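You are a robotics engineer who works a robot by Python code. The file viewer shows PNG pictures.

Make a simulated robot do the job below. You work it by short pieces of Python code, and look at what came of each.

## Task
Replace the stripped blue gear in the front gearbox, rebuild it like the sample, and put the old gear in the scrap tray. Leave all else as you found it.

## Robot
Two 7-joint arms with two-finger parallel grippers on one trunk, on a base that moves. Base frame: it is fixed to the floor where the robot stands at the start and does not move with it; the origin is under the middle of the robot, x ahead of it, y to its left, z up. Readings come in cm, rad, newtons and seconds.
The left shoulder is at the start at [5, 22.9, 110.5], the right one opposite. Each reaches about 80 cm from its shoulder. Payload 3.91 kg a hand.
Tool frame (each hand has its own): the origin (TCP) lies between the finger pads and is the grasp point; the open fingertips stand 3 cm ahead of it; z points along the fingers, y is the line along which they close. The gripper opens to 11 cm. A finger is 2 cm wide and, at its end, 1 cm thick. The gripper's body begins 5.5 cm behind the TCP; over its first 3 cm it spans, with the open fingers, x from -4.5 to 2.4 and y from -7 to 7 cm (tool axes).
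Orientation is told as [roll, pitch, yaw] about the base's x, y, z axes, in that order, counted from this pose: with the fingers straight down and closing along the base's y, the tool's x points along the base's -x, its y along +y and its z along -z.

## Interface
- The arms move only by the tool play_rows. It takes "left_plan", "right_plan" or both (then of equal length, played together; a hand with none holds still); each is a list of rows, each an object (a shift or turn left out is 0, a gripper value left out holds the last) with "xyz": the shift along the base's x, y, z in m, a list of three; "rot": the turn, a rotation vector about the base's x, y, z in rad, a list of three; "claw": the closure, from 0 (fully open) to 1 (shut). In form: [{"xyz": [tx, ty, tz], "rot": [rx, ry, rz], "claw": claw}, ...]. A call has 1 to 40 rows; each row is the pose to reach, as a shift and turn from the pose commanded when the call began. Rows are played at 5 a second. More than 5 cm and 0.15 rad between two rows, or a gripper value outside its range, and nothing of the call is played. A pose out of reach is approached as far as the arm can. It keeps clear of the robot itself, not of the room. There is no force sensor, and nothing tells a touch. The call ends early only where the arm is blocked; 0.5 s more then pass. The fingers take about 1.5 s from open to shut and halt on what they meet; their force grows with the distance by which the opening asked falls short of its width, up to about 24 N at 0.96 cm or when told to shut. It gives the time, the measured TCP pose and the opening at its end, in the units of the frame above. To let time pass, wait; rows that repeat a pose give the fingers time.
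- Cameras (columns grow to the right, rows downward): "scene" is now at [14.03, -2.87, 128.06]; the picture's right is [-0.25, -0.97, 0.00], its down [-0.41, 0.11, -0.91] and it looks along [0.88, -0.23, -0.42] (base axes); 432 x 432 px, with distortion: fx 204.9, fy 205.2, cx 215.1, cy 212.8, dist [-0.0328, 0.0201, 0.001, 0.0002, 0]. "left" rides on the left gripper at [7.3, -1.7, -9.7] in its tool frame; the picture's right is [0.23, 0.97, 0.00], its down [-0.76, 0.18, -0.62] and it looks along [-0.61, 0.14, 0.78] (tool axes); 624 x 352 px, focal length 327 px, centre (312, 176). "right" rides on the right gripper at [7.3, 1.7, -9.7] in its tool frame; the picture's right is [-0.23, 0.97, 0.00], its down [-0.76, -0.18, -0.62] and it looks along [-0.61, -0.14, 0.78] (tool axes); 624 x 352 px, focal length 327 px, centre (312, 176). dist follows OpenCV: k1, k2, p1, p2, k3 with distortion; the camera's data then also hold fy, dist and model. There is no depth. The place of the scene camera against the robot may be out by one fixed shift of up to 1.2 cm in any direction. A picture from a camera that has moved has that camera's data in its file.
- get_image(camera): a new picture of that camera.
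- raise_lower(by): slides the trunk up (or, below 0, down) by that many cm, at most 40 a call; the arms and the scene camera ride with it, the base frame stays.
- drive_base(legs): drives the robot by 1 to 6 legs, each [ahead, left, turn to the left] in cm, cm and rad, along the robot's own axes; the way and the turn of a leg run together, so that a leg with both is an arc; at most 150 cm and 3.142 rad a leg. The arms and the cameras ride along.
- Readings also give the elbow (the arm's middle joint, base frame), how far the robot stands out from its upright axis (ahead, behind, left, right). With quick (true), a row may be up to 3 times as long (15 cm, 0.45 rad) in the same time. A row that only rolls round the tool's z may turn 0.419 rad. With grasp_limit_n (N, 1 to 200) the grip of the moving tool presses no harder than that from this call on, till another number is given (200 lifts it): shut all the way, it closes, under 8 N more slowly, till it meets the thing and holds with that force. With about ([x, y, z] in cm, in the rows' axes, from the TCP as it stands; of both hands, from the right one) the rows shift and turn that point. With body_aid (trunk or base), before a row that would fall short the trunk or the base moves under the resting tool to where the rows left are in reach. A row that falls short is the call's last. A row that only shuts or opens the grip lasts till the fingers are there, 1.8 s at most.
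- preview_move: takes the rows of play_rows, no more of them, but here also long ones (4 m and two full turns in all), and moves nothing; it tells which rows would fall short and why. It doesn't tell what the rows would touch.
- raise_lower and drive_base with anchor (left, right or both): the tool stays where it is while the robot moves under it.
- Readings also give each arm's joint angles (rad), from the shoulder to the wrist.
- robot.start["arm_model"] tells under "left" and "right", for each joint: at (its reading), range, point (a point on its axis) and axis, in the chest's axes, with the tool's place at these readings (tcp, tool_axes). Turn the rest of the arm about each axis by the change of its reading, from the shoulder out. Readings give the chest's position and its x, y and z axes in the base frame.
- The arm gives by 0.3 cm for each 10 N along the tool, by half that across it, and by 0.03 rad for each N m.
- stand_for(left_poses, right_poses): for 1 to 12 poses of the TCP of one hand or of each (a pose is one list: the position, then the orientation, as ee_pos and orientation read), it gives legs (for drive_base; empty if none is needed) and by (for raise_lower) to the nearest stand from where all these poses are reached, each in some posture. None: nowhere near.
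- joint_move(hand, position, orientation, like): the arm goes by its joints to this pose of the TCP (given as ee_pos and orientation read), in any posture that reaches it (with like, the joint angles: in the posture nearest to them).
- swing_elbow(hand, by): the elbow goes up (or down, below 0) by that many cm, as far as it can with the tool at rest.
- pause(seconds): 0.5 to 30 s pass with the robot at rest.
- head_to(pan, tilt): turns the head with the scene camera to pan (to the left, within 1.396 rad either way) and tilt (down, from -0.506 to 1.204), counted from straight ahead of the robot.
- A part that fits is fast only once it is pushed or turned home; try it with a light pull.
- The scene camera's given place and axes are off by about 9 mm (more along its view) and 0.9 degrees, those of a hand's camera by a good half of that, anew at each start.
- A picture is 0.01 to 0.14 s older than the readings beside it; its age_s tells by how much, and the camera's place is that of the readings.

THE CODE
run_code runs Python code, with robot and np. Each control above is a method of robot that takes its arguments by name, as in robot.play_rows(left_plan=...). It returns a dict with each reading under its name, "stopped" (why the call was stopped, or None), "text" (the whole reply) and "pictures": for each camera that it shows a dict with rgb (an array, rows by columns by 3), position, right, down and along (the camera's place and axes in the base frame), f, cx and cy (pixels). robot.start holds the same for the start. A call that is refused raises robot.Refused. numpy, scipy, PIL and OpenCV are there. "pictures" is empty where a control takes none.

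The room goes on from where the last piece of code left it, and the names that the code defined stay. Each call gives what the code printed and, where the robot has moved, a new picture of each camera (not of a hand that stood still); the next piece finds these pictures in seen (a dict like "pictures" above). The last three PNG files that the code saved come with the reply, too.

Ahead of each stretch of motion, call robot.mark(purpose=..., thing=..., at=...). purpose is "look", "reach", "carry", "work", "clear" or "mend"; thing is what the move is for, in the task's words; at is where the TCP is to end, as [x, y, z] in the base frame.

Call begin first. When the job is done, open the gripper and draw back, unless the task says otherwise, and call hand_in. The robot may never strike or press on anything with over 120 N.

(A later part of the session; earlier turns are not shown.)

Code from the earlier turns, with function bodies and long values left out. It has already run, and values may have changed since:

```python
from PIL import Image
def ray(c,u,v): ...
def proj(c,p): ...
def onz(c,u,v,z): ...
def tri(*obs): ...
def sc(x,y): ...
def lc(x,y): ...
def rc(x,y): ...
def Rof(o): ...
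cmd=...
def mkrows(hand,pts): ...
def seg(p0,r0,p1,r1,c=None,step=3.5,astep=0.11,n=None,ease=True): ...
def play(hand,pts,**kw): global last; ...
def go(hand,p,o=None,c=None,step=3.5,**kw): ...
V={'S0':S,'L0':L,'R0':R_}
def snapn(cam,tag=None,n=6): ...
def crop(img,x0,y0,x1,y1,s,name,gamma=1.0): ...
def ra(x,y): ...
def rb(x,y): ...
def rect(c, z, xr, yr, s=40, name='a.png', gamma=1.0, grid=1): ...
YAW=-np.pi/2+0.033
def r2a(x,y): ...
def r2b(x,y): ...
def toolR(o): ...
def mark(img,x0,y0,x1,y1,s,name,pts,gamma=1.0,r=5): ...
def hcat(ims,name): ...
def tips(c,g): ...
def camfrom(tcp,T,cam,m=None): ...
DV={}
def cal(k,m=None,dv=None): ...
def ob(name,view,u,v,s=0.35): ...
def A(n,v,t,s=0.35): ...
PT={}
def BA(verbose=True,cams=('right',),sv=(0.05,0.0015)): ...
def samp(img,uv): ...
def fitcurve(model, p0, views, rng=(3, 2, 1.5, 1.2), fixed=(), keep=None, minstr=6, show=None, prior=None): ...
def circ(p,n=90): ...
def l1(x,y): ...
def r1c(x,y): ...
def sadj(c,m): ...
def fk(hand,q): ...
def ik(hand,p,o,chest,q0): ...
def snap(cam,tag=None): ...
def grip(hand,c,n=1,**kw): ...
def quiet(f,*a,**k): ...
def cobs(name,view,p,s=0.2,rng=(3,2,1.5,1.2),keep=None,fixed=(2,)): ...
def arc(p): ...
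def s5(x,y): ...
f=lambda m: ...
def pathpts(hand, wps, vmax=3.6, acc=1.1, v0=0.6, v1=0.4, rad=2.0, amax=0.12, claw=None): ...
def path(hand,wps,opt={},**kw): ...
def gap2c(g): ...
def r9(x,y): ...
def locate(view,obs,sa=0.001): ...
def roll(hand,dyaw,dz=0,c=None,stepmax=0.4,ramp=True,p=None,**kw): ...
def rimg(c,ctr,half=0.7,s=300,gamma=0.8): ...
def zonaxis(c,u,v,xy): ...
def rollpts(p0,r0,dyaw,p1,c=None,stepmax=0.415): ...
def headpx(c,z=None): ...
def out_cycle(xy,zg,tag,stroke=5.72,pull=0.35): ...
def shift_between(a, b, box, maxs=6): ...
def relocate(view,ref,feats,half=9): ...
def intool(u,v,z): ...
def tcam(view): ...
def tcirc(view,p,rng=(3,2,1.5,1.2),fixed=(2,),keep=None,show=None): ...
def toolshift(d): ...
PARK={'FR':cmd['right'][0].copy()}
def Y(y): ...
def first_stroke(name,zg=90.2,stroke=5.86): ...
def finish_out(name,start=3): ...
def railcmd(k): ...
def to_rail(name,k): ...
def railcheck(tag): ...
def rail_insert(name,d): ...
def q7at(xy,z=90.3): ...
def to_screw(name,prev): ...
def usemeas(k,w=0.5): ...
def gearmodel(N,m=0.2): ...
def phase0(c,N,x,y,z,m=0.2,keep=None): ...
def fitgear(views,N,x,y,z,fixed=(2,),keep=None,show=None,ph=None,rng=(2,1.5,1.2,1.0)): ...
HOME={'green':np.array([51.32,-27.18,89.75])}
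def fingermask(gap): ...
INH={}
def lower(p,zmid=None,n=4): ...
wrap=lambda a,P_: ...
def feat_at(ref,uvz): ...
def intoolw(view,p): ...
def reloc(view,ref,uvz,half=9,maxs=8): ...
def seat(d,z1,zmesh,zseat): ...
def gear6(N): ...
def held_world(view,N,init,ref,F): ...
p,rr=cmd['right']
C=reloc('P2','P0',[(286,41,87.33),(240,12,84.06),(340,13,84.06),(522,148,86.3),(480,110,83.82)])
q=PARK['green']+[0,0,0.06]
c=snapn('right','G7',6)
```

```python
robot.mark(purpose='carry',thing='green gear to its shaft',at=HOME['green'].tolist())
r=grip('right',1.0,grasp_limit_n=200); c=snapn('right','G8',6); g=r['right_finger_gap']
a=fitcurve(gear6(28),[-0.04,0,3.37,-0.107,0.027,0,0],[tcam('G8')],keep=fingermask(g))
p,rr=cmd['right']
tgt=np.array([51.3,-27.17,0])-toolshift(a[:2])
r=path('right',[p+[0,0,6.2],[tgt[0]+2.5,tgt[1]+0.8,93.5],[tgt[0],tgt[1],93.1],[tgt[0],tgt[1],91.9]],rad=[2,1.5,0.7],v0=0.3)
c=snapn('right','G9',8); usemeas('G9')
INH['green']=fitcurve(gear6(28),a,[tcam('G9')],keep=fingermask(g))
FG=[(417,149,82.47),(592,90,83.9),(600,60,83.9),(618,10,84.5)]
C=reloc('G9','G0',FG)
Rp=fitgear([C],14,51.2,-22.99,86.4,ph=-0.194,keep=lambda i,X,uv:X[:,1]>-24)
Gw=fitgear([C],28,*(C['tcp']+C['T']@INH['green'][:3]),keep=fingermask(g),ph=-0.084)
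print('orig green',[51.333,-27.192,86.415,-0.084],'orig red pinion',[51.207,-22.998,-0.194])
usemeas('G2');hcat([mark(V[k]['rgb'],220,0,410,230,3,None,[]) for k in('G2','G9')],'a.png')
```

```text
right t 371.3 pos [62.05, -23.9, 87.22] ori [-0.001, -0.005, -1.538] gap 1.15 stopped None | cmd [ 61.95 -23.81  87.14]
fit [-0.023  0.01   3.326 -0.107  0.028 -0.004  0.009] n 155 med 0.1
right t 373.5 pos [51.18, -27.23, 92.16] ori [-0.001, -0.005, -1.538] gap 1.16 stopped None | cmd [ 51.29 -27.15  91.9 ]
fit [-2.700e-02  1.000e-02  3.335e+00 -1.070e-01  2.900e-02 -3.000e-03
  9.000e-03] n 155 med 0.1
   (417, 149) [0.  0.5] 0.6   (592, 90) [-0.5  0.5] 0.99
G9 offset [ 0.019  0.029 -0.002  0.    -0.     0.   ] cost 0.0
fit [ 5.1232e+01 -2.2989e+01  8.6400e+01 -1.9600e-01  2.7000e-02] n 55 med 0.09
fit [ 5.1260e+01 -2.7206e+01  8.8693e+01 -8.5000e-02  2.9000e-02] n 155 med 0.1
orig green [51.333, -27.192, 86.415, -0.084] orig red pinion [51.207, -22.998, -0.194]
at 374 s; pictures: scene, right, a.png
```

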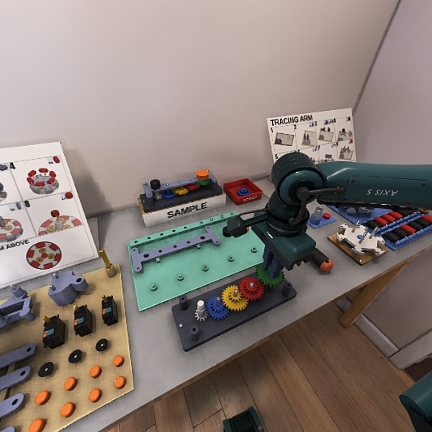

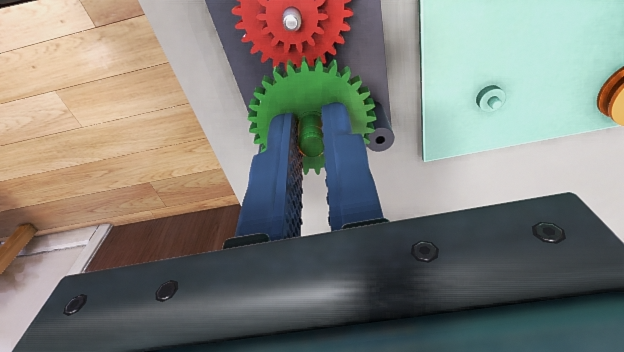

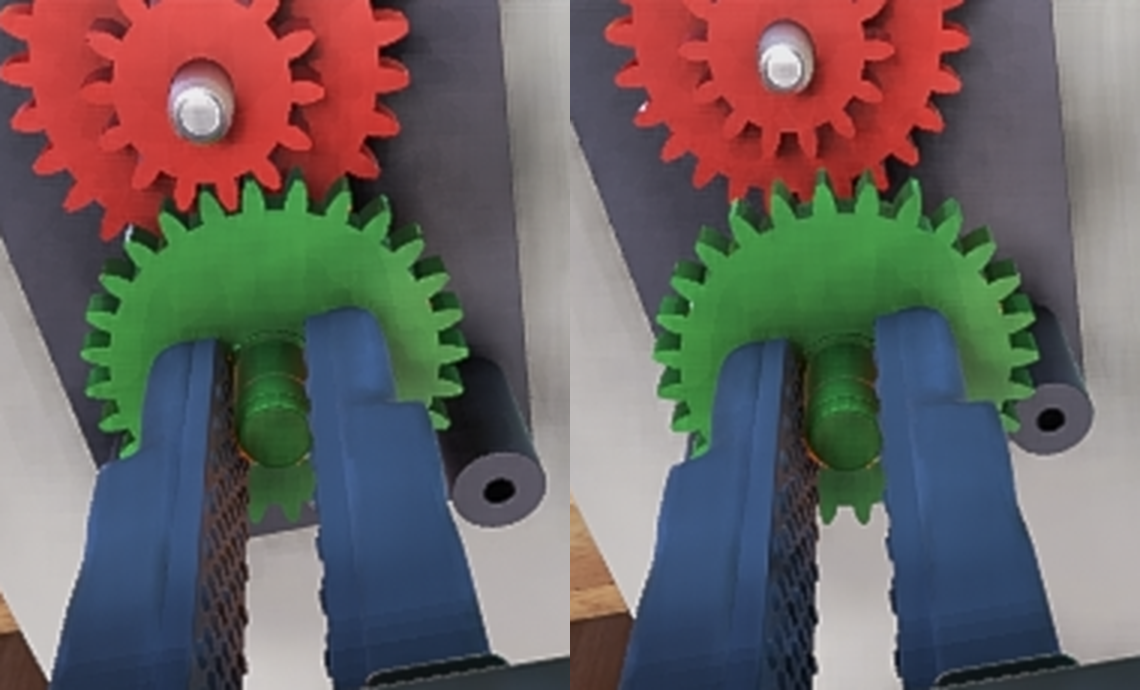

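```python
c2=cal('G2'); G2c=c2['tcp']+c2['T']@np.array([-0.005,0,3.375]); print(G2c)
uvm=proj(c2,PT['matR'])[0]; print(uvm)
FG=[(386.3,163.3,86.7),(uvm[0],uvm[1],82.47),(620,112,83.9)]
C=reloc('G9','G2',FG[:2],half=10)
print('seat in tool',intoolw('G9',G2c).round(3),' tip',intoolw('G9',G2c+[0,0,0.93]).round(3),INH['green'][:3].round(3))
for CC in (c2,C): Rp=fitgear([CC],14,51.2,-22.99,86.4,ph=-0.194,keep=lambda i,X,uv:X[:,1]>-24)
```

```text
[ 51.35227349 -27.20615572  86.40005894]
[430.42654054 181.51162505]
   (386.3, 163.3) [-0.67  1.  ] 0.94   (np.float64(430.4265405353967), np.float64(181.51162505424688)) [-0.67  0.67] 0.97
G9 offset [ 0.036  0.082  0.036 -0.    -0.     0.   ] cost 0.0
seat in tool [-0.074  0.084  5.667]  tip [-0.078  0.083  4.737] [-0.027  0.01   3.335]
fit [ 5.1227e+01 -2.3002e+01  8.6400e+01 -1.9500e-01  2.6000e-02] n 71 med 0.1
fit [ 5.1245e+01 -2.2944e+01  8.6400e+01 -1.9600e-01  2.6000e-02] n 59 med 0.1
at 374 s; pictures: none, as the robot has not moved
```

```python
p=cmd['right'][0]+toolshift([-0.055,0.07]); p[2]=90.85
r=lower(p,zmid=91.65,n=3)
if r['right_ee_pos'][2]-p[2]<0.35:
    rr=cmd['right'][1]; r=play('right',seg(p,rr,[p[0],p[1],90.4],rr,n=2,ease=False)+seg([p[0],p[1],90.4],rr,[p[0],p[1],89.95],rr,n=4,ease=False))
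c=snapn('right','G10',8); usemeas('G10')
C=held_world('G10',28,INH['green'],'G2',FG[:2])
Rp=fitgear([C],14,51.2,-22.99,86.4,ph=-0.194,keep=lambda i,X,uv:X[:,1]>-24)
hcat([mark(V[k]['rgb'],220,0,410,230,3,None,[]) for k in('G2','G10')],'a.png')
```

```text
right t 374.6 pos [51.37, -27.15, 91.54] ori [0.003, -0.004, -1.537] gap 1.16 stopped None | cmd [ 51.36 -27.2   90.85]
fit [-2.800e-02  5.000e-03  3.334e+00 -1.070e-01  2.900e-02  3.000e-03
  8.000e-03] n 155 med 0.1
   (386.3, 163.3) [-2.5  -1.83] 0.99   (np.float64(430.4265405353967), np.float64(181.51162505424688)) [-2.33 -1.5 ] 0.95
G10 offset [ 0.094  0.026  0.244  0.    -0.     0.   ] cost 0.2
gear in world [ 51.477 -27.19   88.106] normal [ 0.     0.004 -1.   ]
fit [ 5.1266e+01 -2.2992e+01  8.6400e+01 -1.9700e-01  2.8000e-02] n 68 med 0.11
at 375 s; pictures: scene, right, a.png
```

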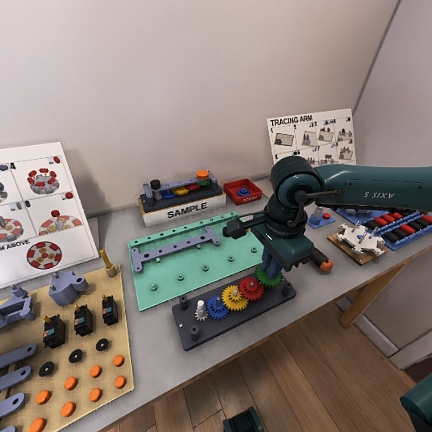

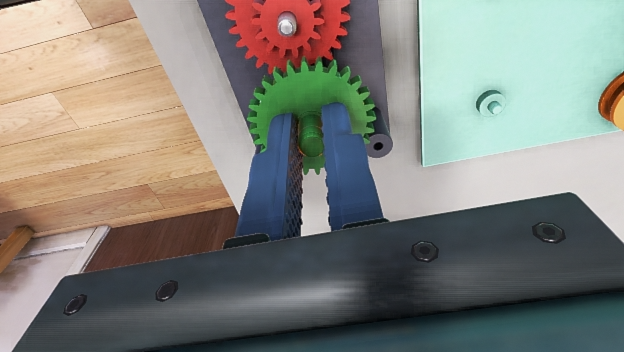

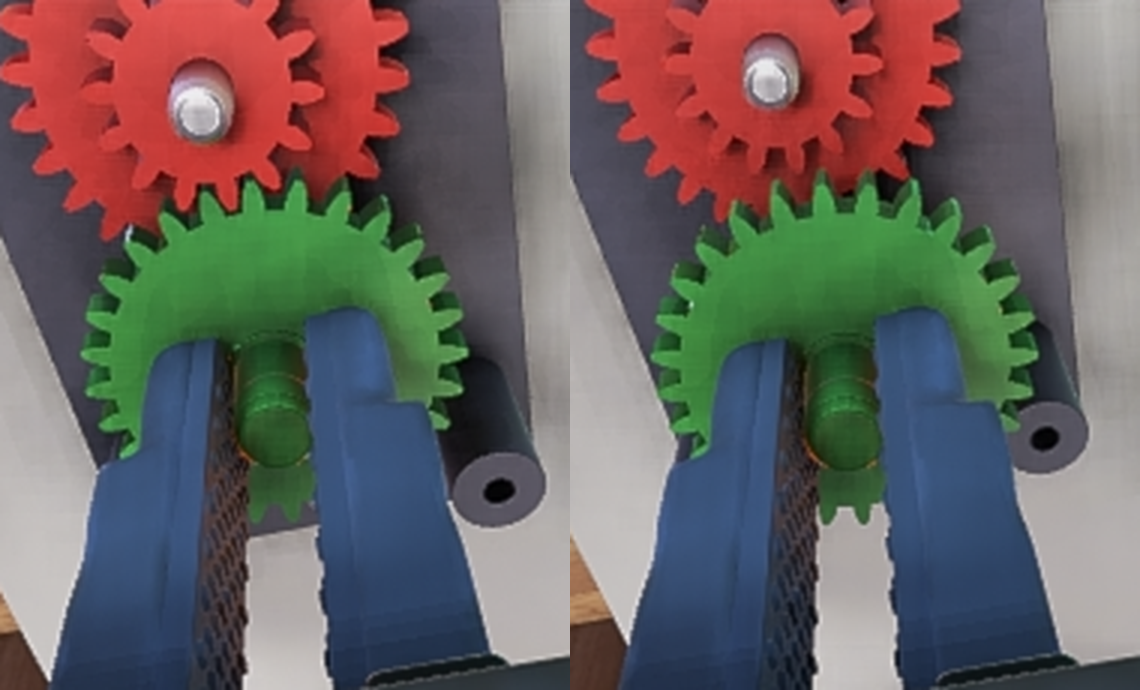

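```python
p,rr=cmd['right']
robot.mark(purpose='mend',thing='green gear, stopped on the tip of its shaft',at=[p[0]-0.11,p[1],91.6])
r=play('right',[(np.array([p[0],p[1],91.3]),rr,None),(np.array([p[0]-0.05,p[1],91.6]),rr,None),(np.array([p[0]-0.11,p[1],91.6]),rr,None)])
c=snapn('right','G11',8); usemeas('G11')
C=held_world('G11',28,INH['green'],'G2',FG[:2]); print('target',G2c.round(3))
```

```text
right t 375.4 pos [51.28, -27.12, 91.71] ori [0.0, -0.005, -1.537] gap 1.17 stopped None | cmd [ 51.25 -27.2   91.6 ]
fit [-3.200e-02 -1.000e-03  3.342e+00 -1.070e-01  2.800e-02  4.000e-03
  1.000e-02] n 155 med 0.1
   (386.3, 163.3) [-1.5   0.17] 0.99   (np.float64(430.4265405353967), np.float64(181.51162505424688)) [-1.17  0.17] 0.98
G11 offset [ 0.08   0.001  0.008  0.    -0.     0.   ] cost 0.0
gear in world [ 51.346 -27.208  88.321] normal [-0.004  0.005 -1.   ]
target [ 51.352 -27.206  86.4  ]
at 375 s; pictures: scene
```

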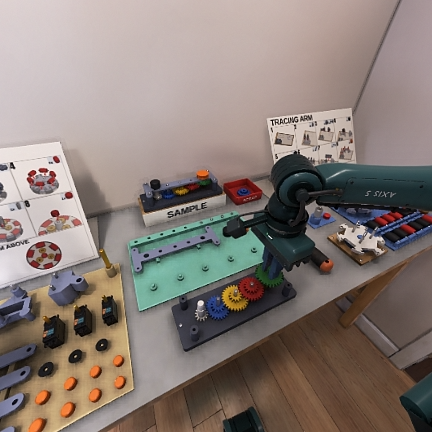

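```python
p,rr=cmd['right']; p=p+[0,-0.02,0]
robot.mark(purpose='carry',thing='green gear onto its shaft',at=[p[0],p[1],89.65])
r=play('right',seg(cmd['right'][0],rr,[p[0],p[1],90.95],rr,n=3,ease=False))
if r['right_ee_pos'][2]-90.95<0.33:
    r=play('right',seg(cmd['right'][0],rr,[p[0],p[1],90.45],rr,n=2,ease=False)+seg([p[0],p[1],90.45],rr,[p[0],p[1],90.02],rr,n=4,ease=False))
c=snapn('right','G12',8); usemeas('G12')
C=held_world('G12',28,INH['green'],'G2',FG[:2])
Rp=fitgear([C],14,51.2,-22.99,86.4,ph=-0.194,keep=lambda i,X,uv:X[:,1]>-24)
hcat([mark(V[k]['rgb'],220,0,410,230,3,None,[]) for k in('G2','G12')],'a.png')
```

```text
right t 376.4 pos [51.28, -27.3, 91.09] ori [0.0, -0.005, -1.537] gap 1.17 stopped None | cmd [ 51.25 -27.22  90.95]
right t 378.1 pos [51.25, -27.44, 90.1] ori [0.0, -0.005, -1.537] gap 1.17 stopped None | cmd [ 51.25 -27.22  90.02]
fit [-3.800e-02 -2.000e-03  3.347e+00 -1.070e-01  2.600e-02  6.000e-03
  8.000e-03] n 155 med 0.1
   (386.3, 163.3) [0.33 2.  ] 1.0   (np.float64(430.4265405353967), np.float64(181.51162505424688)) [0.17 1.5 ] 0.98
G12 offset [-0.002  0.093 -0.047  0.    -0.     0.   ] cost 0.0
gear in world [ 51.249 -27.291  86.666] normal [-0.006  0.003 -1.   ]
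fit [ 5.1253e+01 -2.2995e+01  8.6400e+01 -2.0700e-01  2.7000e-02] n 70 med 0.1
at 378 s; pictures: scene, right, a.png
```

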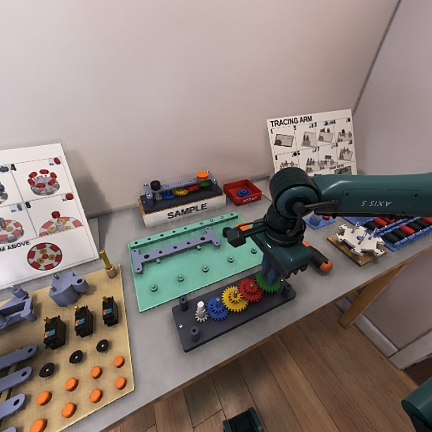

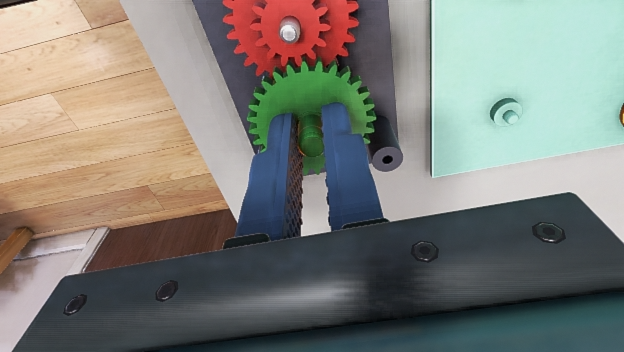

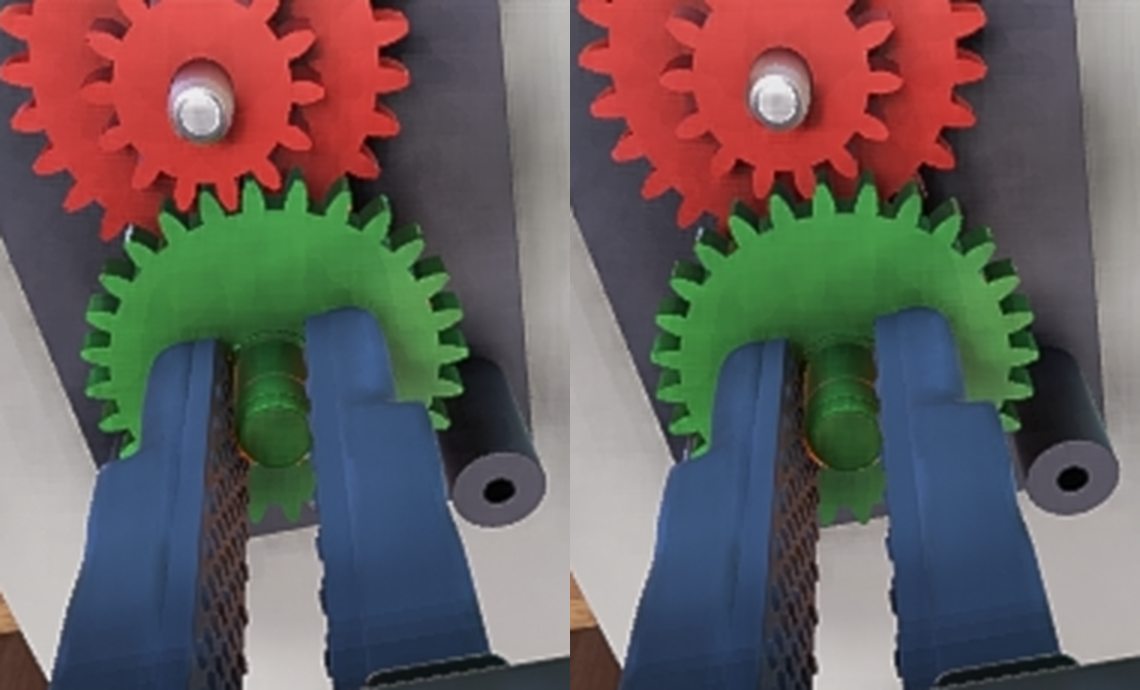

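```python
c=snapn('right','Gx',8); usemeas('Gx')
Image.fromarray(c['rgb']).resize((1248,704),Image.LANCZOS).save('a.png')
C=held_world('Gx',28,INH['green'],'G2',FG[:2])
s=snapn('scene','Sx',4); crop(s['rgb'],120,120,340,340,4,'b.png')
```

```text
fit [-3.700e-02 -1.000e-03  3.346e+00 -1.070e-01  2.600e-02  5.000e-03
  9.000e-03] n 155 med 0.1
   (386.3, 163.3) [0.33 2.  ] 1.0   (np.float64(430.4265405353967), np.float64(181.51162505424688)) [0.17 1.5 ] 0.98
Gx offset [-0.002  0.093 -0.047  0.    -0.     0.   ] cost 0.0
gear in world [ 51.249 -27.29   86.667] normal [-0.006  0.004 -1.   ]
at 378 s; pictures: a.png, b.png
```

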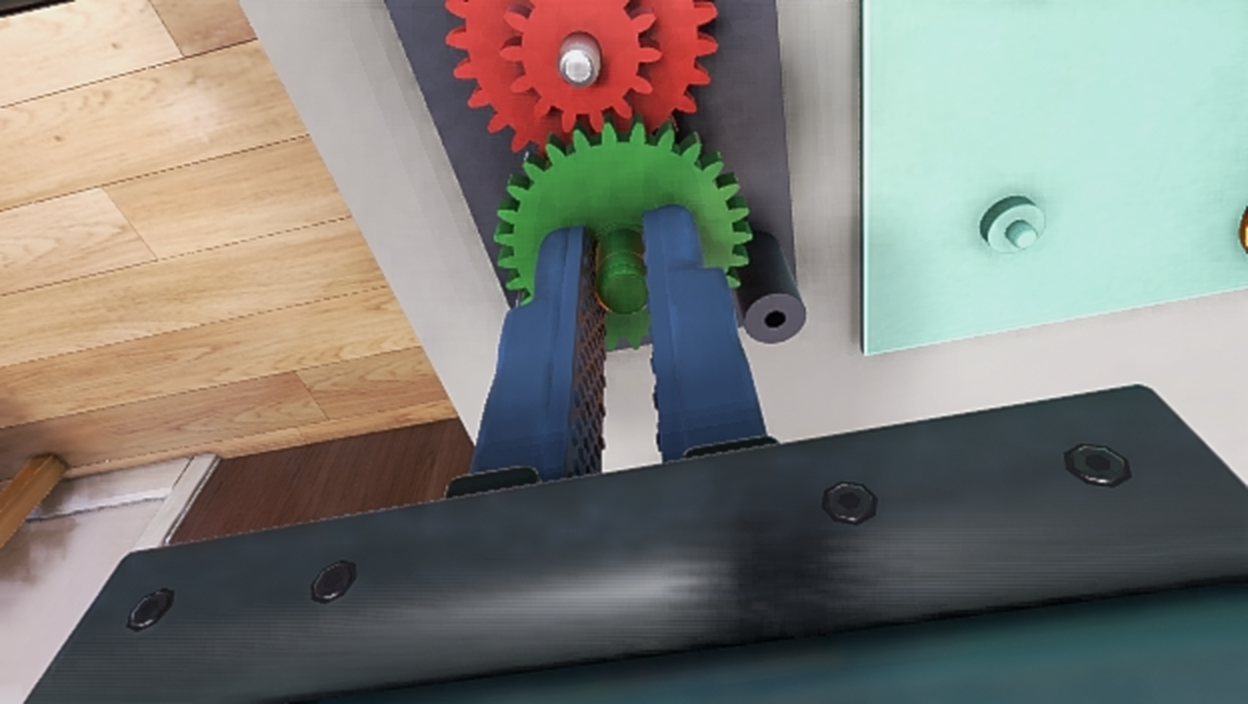

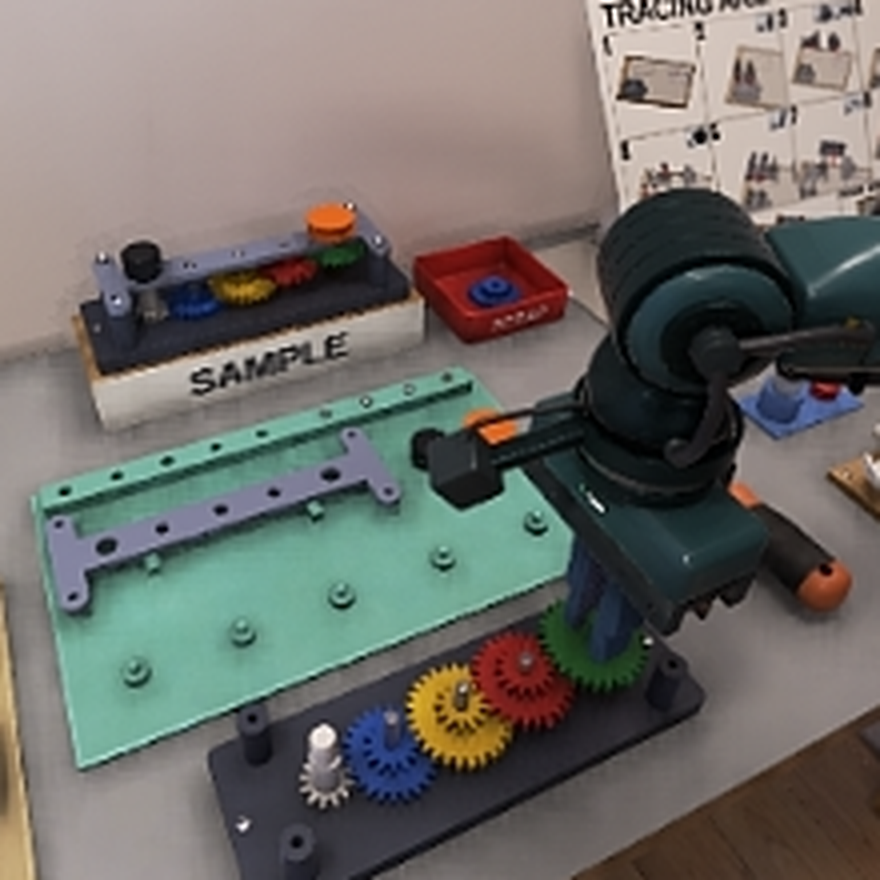

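```python
p0,rr=cmd['right']; p1=p0+[0.08,0.07,-0.36]
robot.mark(purpose='work',thing='green gear, press it onto its seat',at=p1.round(2).tolist())
r=play('right',seg(p0,rr,p1,rr,n=4,ease=False))
c=snapn('right','G13',8); usemeas('G13')
C=held_world('G13',28,INH['green'],'G2',FG[:2]); print(G2c, cmd['right'][0], r['right_ee_pos'])
crop(c['rgb'],215,0,415,190,5,'a.png',0.8)
```

```text
right t 379.1 pos [51.4, -27.14, 89.74] ori [0.0, -0.005, -1.537] gap 1.17 stopped None | cmd [ 51.33 -27.15  89.66]
fit [-3.800e-02 -1.000e-03  3.347e+00 -1.070e-01  2.600e-02  4.000e-03
  7.000e-03] n 155 med 0.1
   (386.3, 163.3) [-0.67 -1.67] 0.99   (np.float64(430.4265405353967), np.float64(181.51162505424688)) [-0.67 -1.17] 0.99
G13 offset [ 0.013 -0.028  0.104  0.    -0.     0.   ] cost 0.1
gear in world [ 51.38  -27.228  86.457] normal [-0.004  0.002 -1.   ]
[ 51.35227349 -27.20615572  86.40005894] [ 51.3309975  -27.14971976  89.66      ] [51.4, -27.14, 89.74]
at 379 s; pictures: scene, a.png
```

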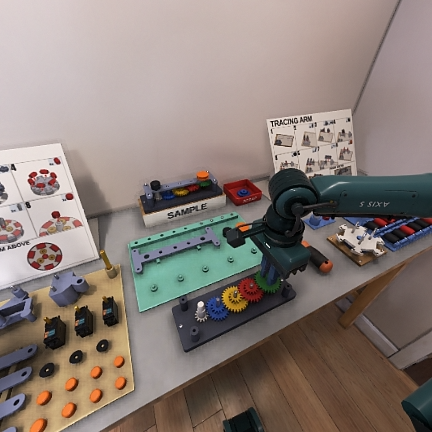

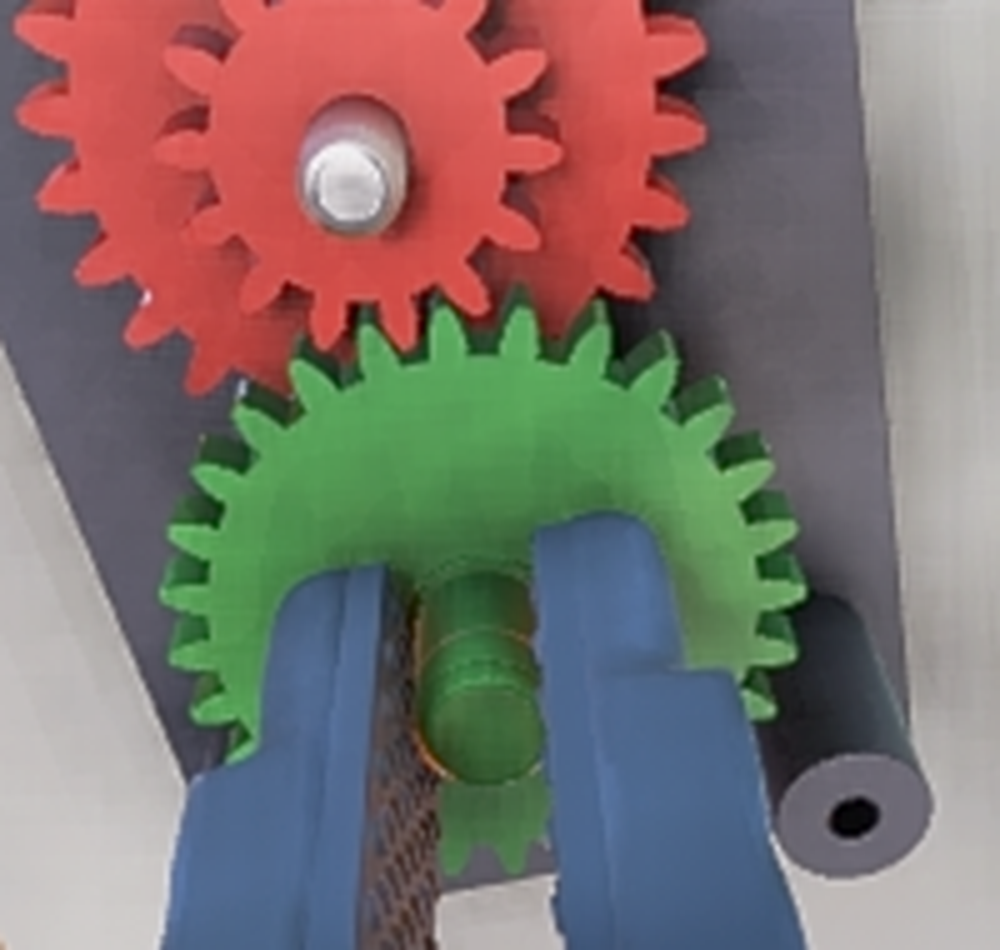

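```python
p0,rr=cmd['right']; p1=p0+[-0.01,0.0,-0.14]
r=play('right',seg(p0,rr,p1,rr,n=2,ease=False))
c=snapn('right','G14',8); usemeas('G14')
C=held_world('G14',28,INH['green'],'G2',FG[:2]); print(G2c, cmd['right'][0], r['right_ee_pos'])
hcat([mark(V[k]['rgb'],245,0,385,150,5,None,[],0.8) for k in ['G2','G14']],'a.png')
```

```text
right t 379.5 pos [51.39, -27.13, 89.74] ori [0.002, -0.005, -1.537] gap 1.17 stopped None | cmd [ 51.32 -27.15  89.52]
fit [-3.800e-02 -1.000e-03  3.345e+00 -1.070e-01  2.600e-02  4.000e-03
  6.000e-03] n 155 med 0.1
   (386.3, 163.3) [-0.83 -2.67] 0.99   (np.float64(430.4265405353967), np.float64(181.51162505424688)) [-0.83 -1.83] 0.99
G14 offset [ 0.012 -0.061  0.141  0.    -0.     0.   ] cost 0.1
gear in world [ 51.376 -27.255  86.426] normal [-0.002  0.001 -1.   ]
[ 51.35227349 -27.20615572  86.40005894] [ 51.3209975  -27.14971976  89.52      ] [51.39, -27.13, 89.74]
at 380 s; pictures: scene, a.png
```

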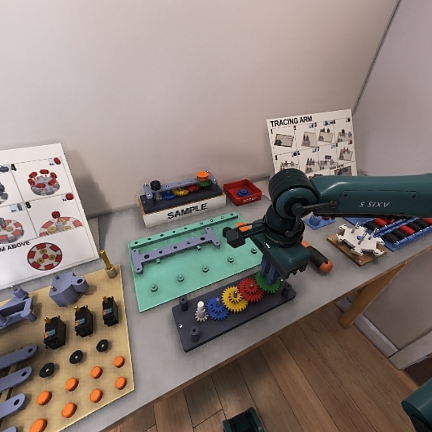

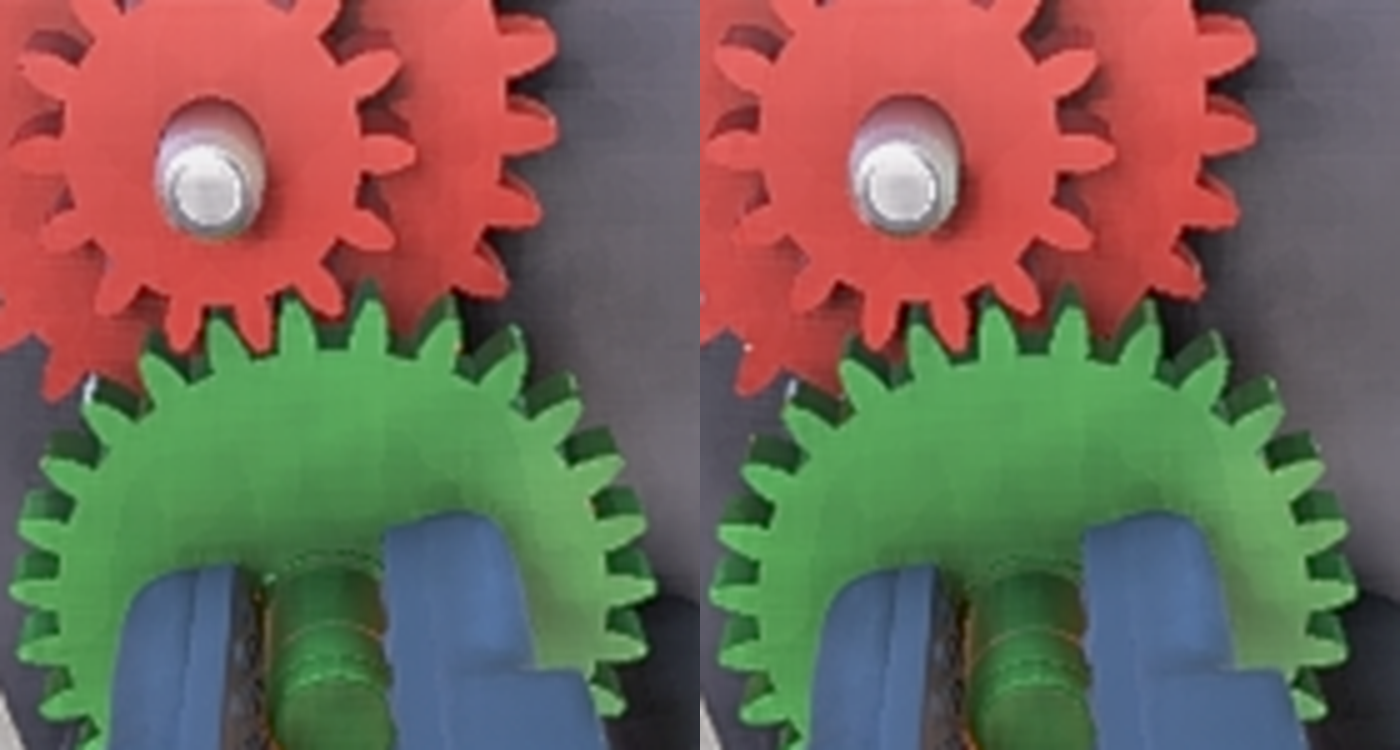

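```python
p0,rr=cmd['right']
robot.mark(purpose='clear',thing='green gear',at=(p0+[0,0,3]).round(2).tolist())
r=play('right',[(p0+[0,0,0.12],rr,gap2c(2.4))]*2)
c=snapn('right','G15',8); usemeas('G15')
g=r['right_finger_gap']
C=held_world('G15',28,INH['green'],'G2',FG[:2])
hcat([mark(V[k]['rgb'],245,0,385,180,5,None,[],0.8) for k in ['G1','G15']],'a.png')
for k in ['B0','B1','B2','B3','B4']: print(k,V[k]['tcp'],V[k].get('meas'),V[k]['ori'],DV.get(k))
hcat([Image.fromarray(V[k]['rgb']) for k in ['B3','B4']],'b.png')
hcat([Image.fromarray(V[k]['rgb']) for k in ['B1','B2']],'c.png')
```

```text
right t 380.2 pos [51.36, -27.22, 89.72] ori [0.002, -0.006, -1.537] gap 2.37 stopped None | cmd [ 51.32 -27.15  89.64]
fit [-2.300e-02 -3.000e-03  3.203e+00 -1.070e-01  2.800e-02  1.000e-03
  7.000e-03] n 145 med 0.1
   (386.3, 163.3) [0. 0.] 0.53   (np.float64(430.4265405353967), np.float64(181.51162505424688)) [-0.17  0.33] 0.97
G15 offset [ 0.014  0.018 -0.012  0.    -0.     0.   ] cost 0.0
gear in world [ 51.36  -27.209  86.466] normal [ 0.001  0.002 -1.   ]
B0 [ 51.1  -19.62  89.45] [ 51.09 -19.74  89.64] [ 0.          0.         -1.53779633] None
B1 [ 51.1  -19.62  89.45] [ 51.09 -19.73  89.63] [ 0.          0.         -1.53779633] None
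B2 [ 51.1  -19.62  92.95] [ 51.09 -19.64  93.01] [ 0.          0.         -1.53779633] None
B3 [ 70.705 -11.745  86.16 ] [ 70.76 -11.69  86.24] [ 0.005 -0.002 -1.536] None
B4 [ 70.65 -11.8   86.08] [ 70.77 -11.81  86.15] [ 0.          0.         -1.53779633] None
at 380 s; pictures: scene, right, a.png, b.png, c.png
```

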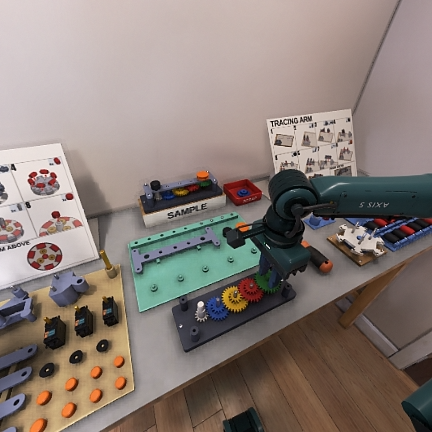

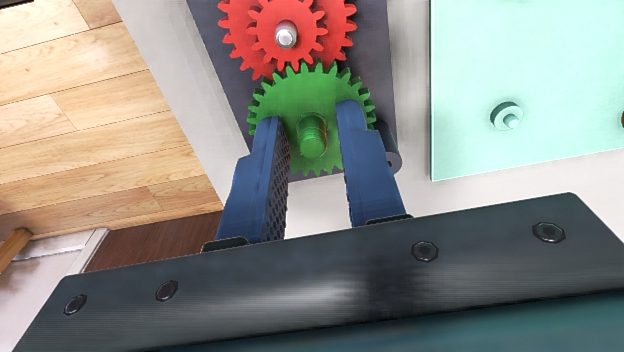

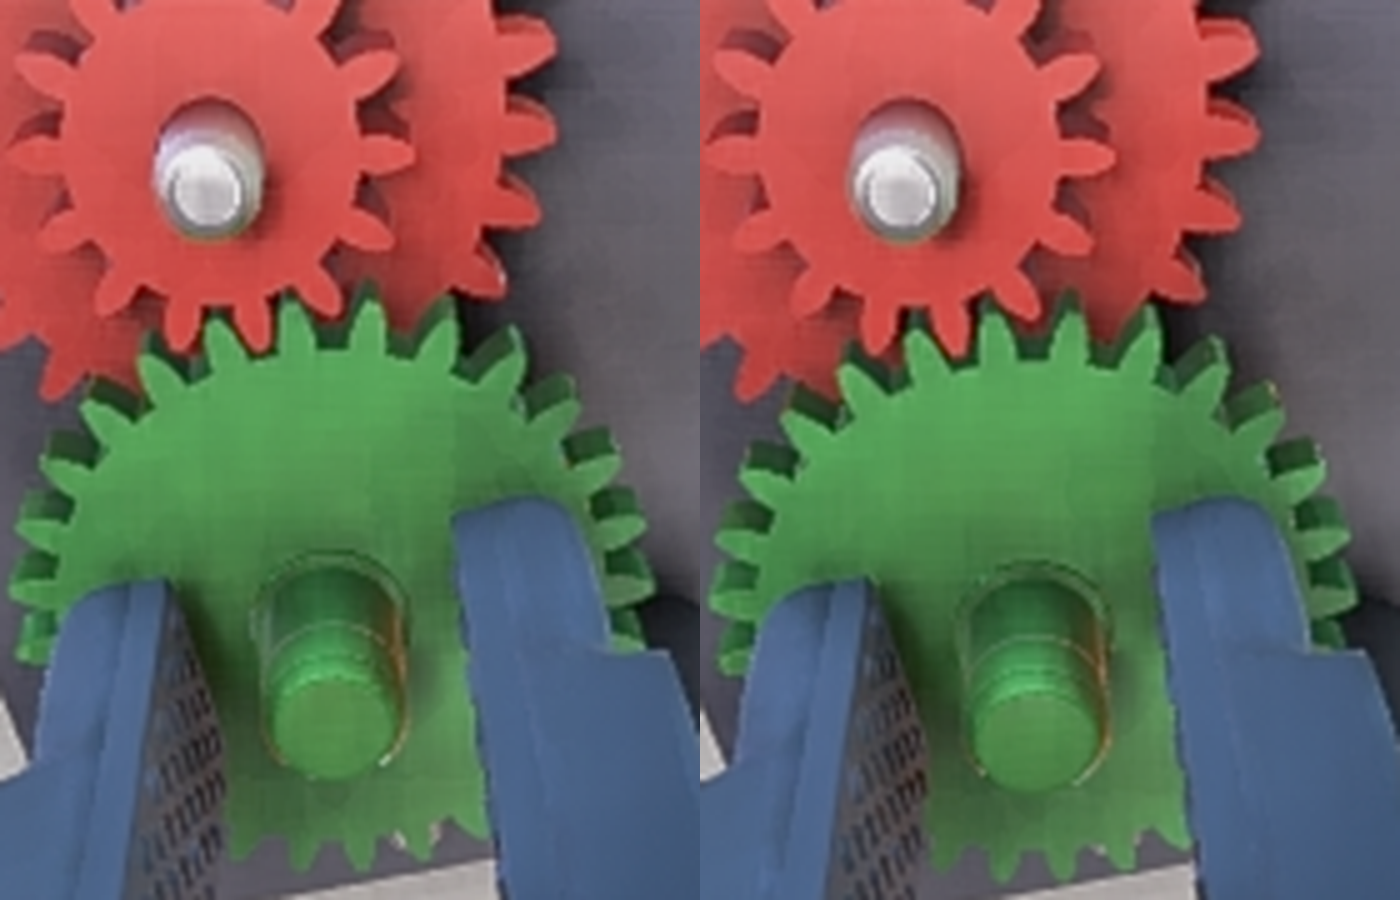

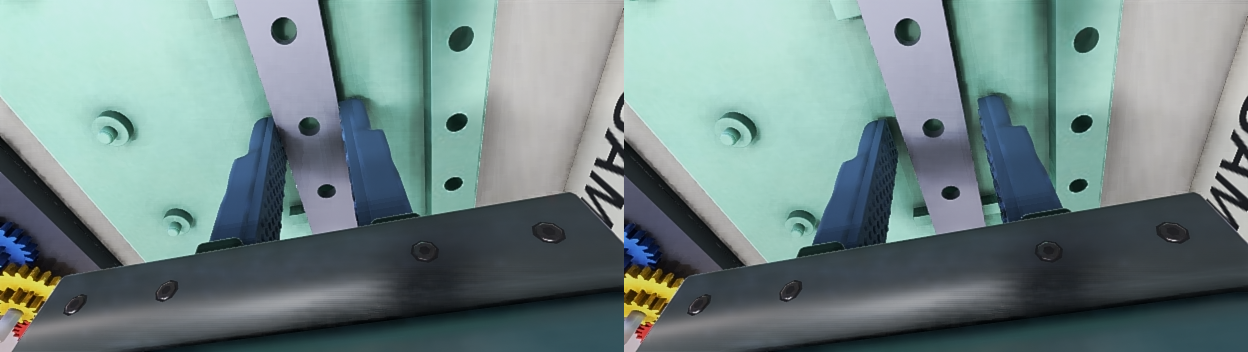

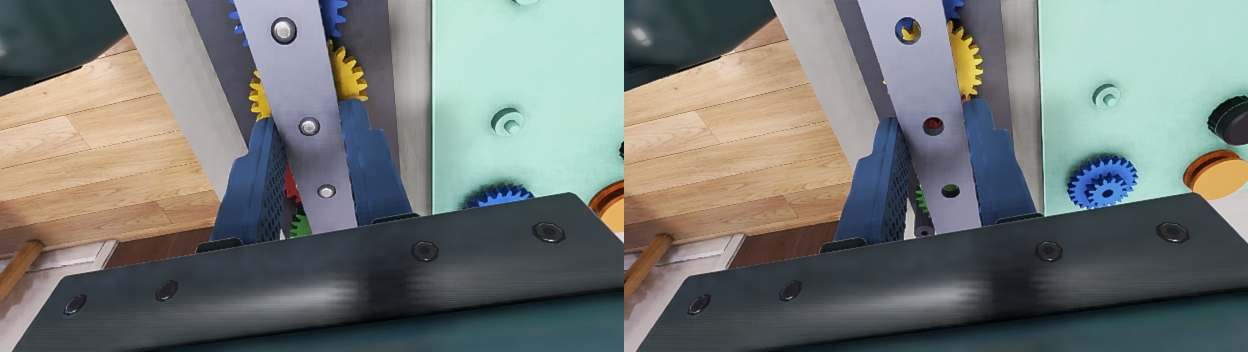

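```python
p0,rr=cmd['right']
robot.mark(purpose='reach',thing='bridge of the gearbox',at=[70.65,-11.8,86.08])
r=path('right',[p0+[0,0,3.6],[58.5,-18.0,94.2]],rad=[1.5],v0=0.3,claw=lambda f: gap2c(2.4+1.6*min(1,max(0,(f-0.2)/0.5))))
c=snapn('right','C0',10); usemeas('C0')
Image.fromarray(c['rgb']).resize((1248,704),Image.LANCZOS).save('a.png')
C=cal('C0')
nom=np.array([[50.85,-11.6,88.4],[50.96,-15.21,87.35],[51.08,-19.22,87.35],[51.19,-23.0,87.35],[51.33,-27.2,88.4]])
print(proj(C,nom))
```

```text
right t 382.2 pos [58.51, -18.06, 94.23] ori [0.003, -0.006, -1.537] gap 4.02 stopped None | cmd [ 58.5 -18.   94.2]
[[106.17041834  -2.17620564]
 [157.8077019   69.61185141]
 [192.13717176 134.2076104 ]
 [217.41016673 181.85338765]
 [237.82742923 234.95605378]]
at 382 s; pictures: scene, right, a.png
```

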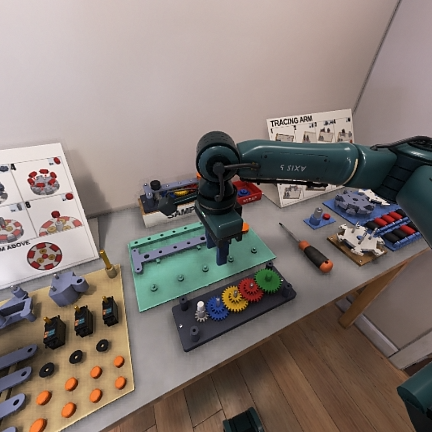

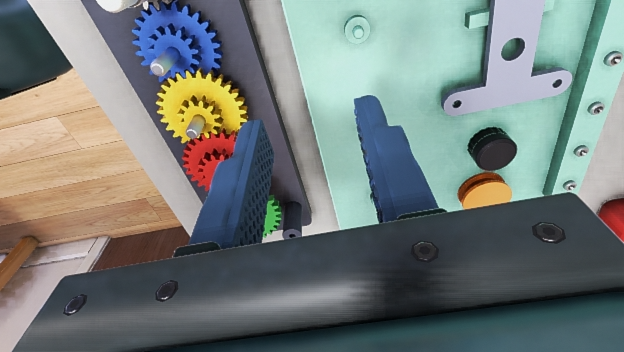

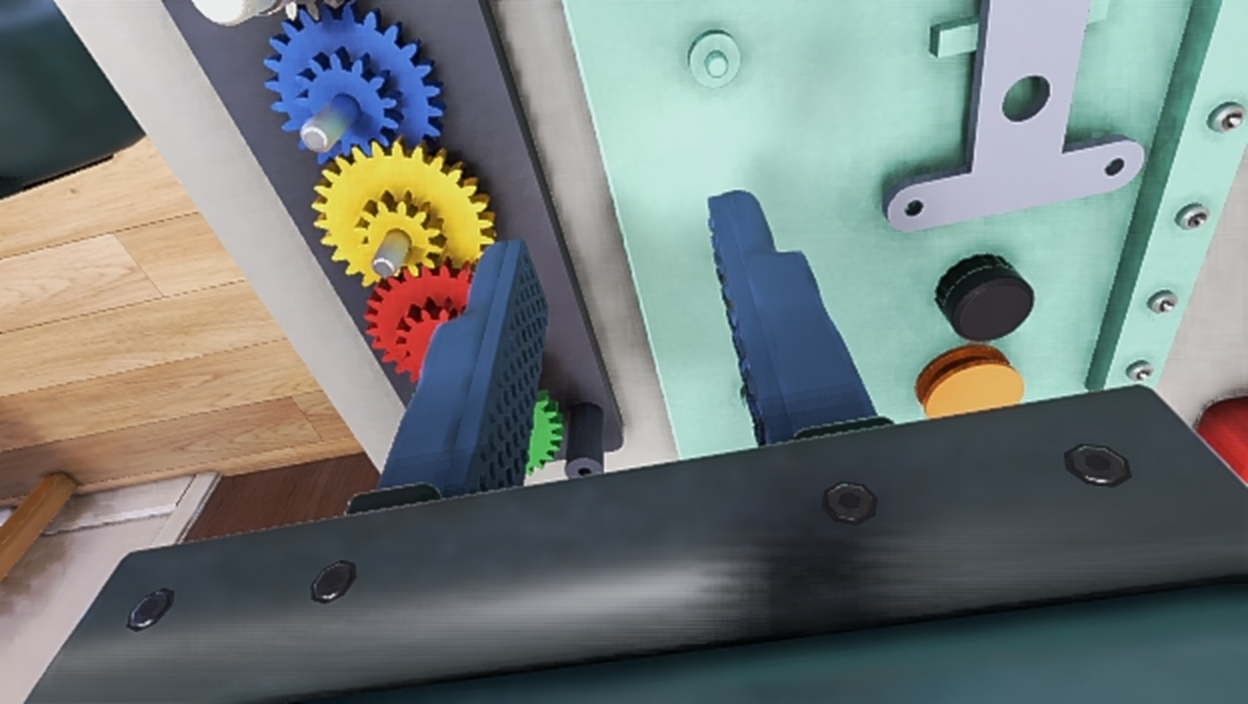

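```python
pts=np.vstack([proj(C,circ([*n,r_],16)[0]) for n,r_ in zip(nom[:3],[0.5,0.3,0.3])])
mark(V['C0']['rgb'],90,0,230,150,7,'a.png',pts,0.9,r=1)
print(proj(C,[PT['peg3'],[54.606,-30.126,86.7]]))
hcat([mark(V['C0']['rgb'],340,10,380,50,10,None,proj(C,[PT['peg3']]),0.9),mark(V['C0']['rgb'],272,205,312,245,10,None,proj(C,[[54.606,-30.126,86.7]]),0.7)],'b.png')
s=snapn('scene','S9',8)
hcat([mark(V[k]['rgb'],172,255,302,355,5,None,[],0.8) for k in ['S7','S9']],'c.png')
```

```text
[[357.64114899  30.90740178]
 [292.34869741 236.94584461]]
at 382 s; pictures: a.png, b.png, c.png
```

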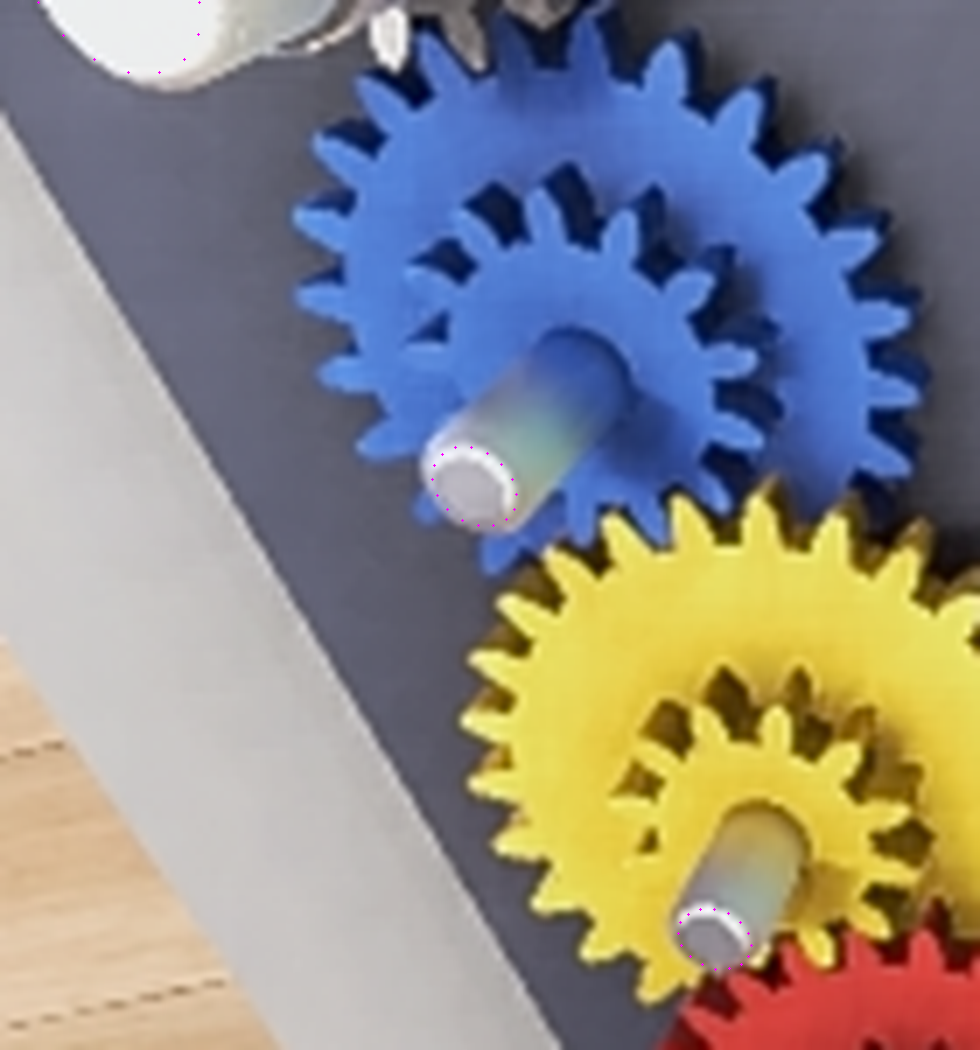

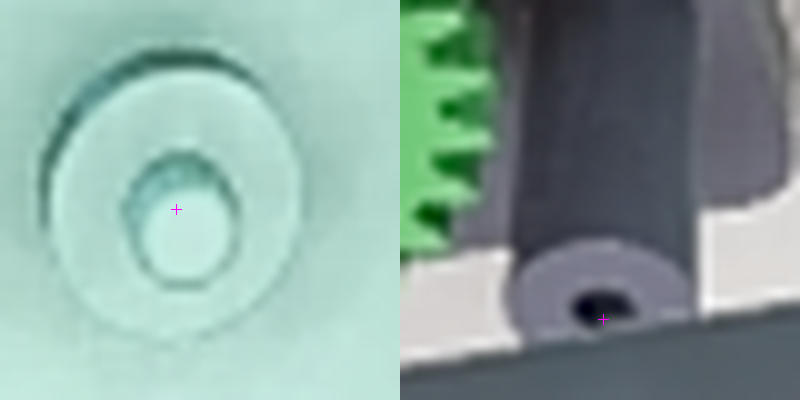

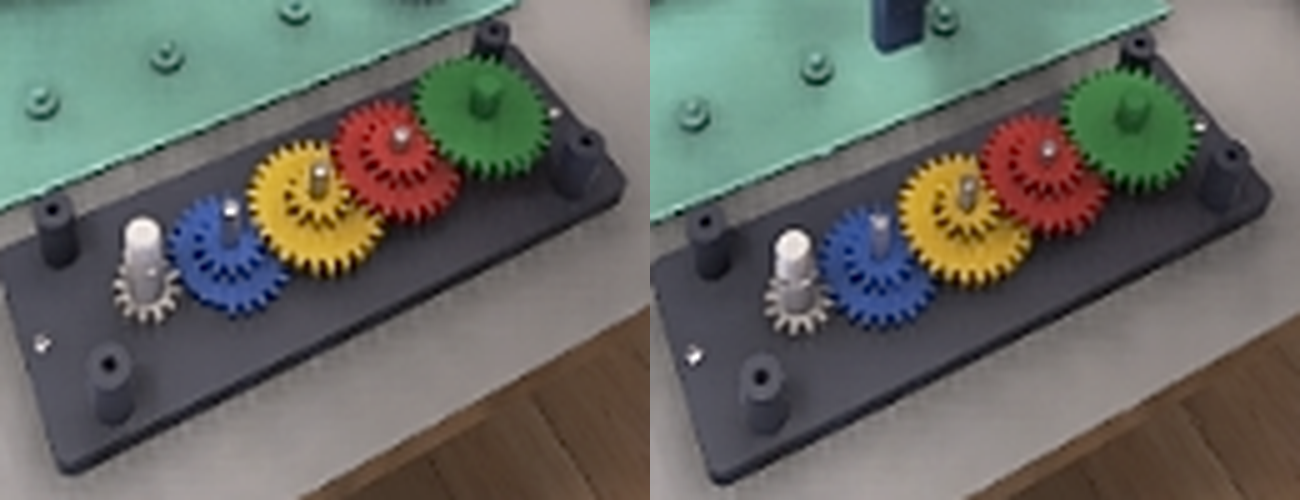

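```python
r=path('right',[[70.65,-11.8,91.5],[70.65,-11.8,86.08]],rad=[3.0])
c=snapn('right','C1',8); usemeas('C1')
for k in ['B1','B2','B3','B4','C1']:
    out=[]
    for (u,v) in [(284,31),(309.5,126.5),(327,191)]:
        p=intool(u,v,2.38); out.append(tcirc(k,[p[0],p[1],2.38,0.475],rng=(4,2,1.5,1.2),fixed=(2,)).round(3)[[0,1,3]])
    print(k,out)
hcat([Image.fromarray(V[k]['rgb']) for k in ['B4','C1']],'a.png')
```

```text
right t 384.2 pos [70.56, -11.92, 86.09] ori [0.002, -0.006, -1.535] gap 4.02 stopped None | cmd [ 70.65 -11.8   86.08]
B1 [array([4.452, 0.015, 0.472]), array([ 0.444, -0.004,  0.471]), array([-3.366, -0.017,  0.476])]
B2 [array([4.448, 0.014, 0.471]), array([ 0.439, -0.004,  0.465]), array([-3.359, -0.014,  0.465])]
B3 [array([4.448, 0.013, 0.469]), array([ 0.439, -0.007,  0.466]), array([-3.362, -0.016,  0.463])]
B4 [array([ 4.412, -0.007,  0.473]), array([ 0.361, -0.022,  0.471]), array([-3.477, -0.035,  0.466])]
C1 [array([4.502, 0.145, 0.473]), array([0.456, 0.126, 0.47 ]), array([-3.38 ,  0.113,  0.466])]
at 384 s; pictures: scene, right, a.png
```

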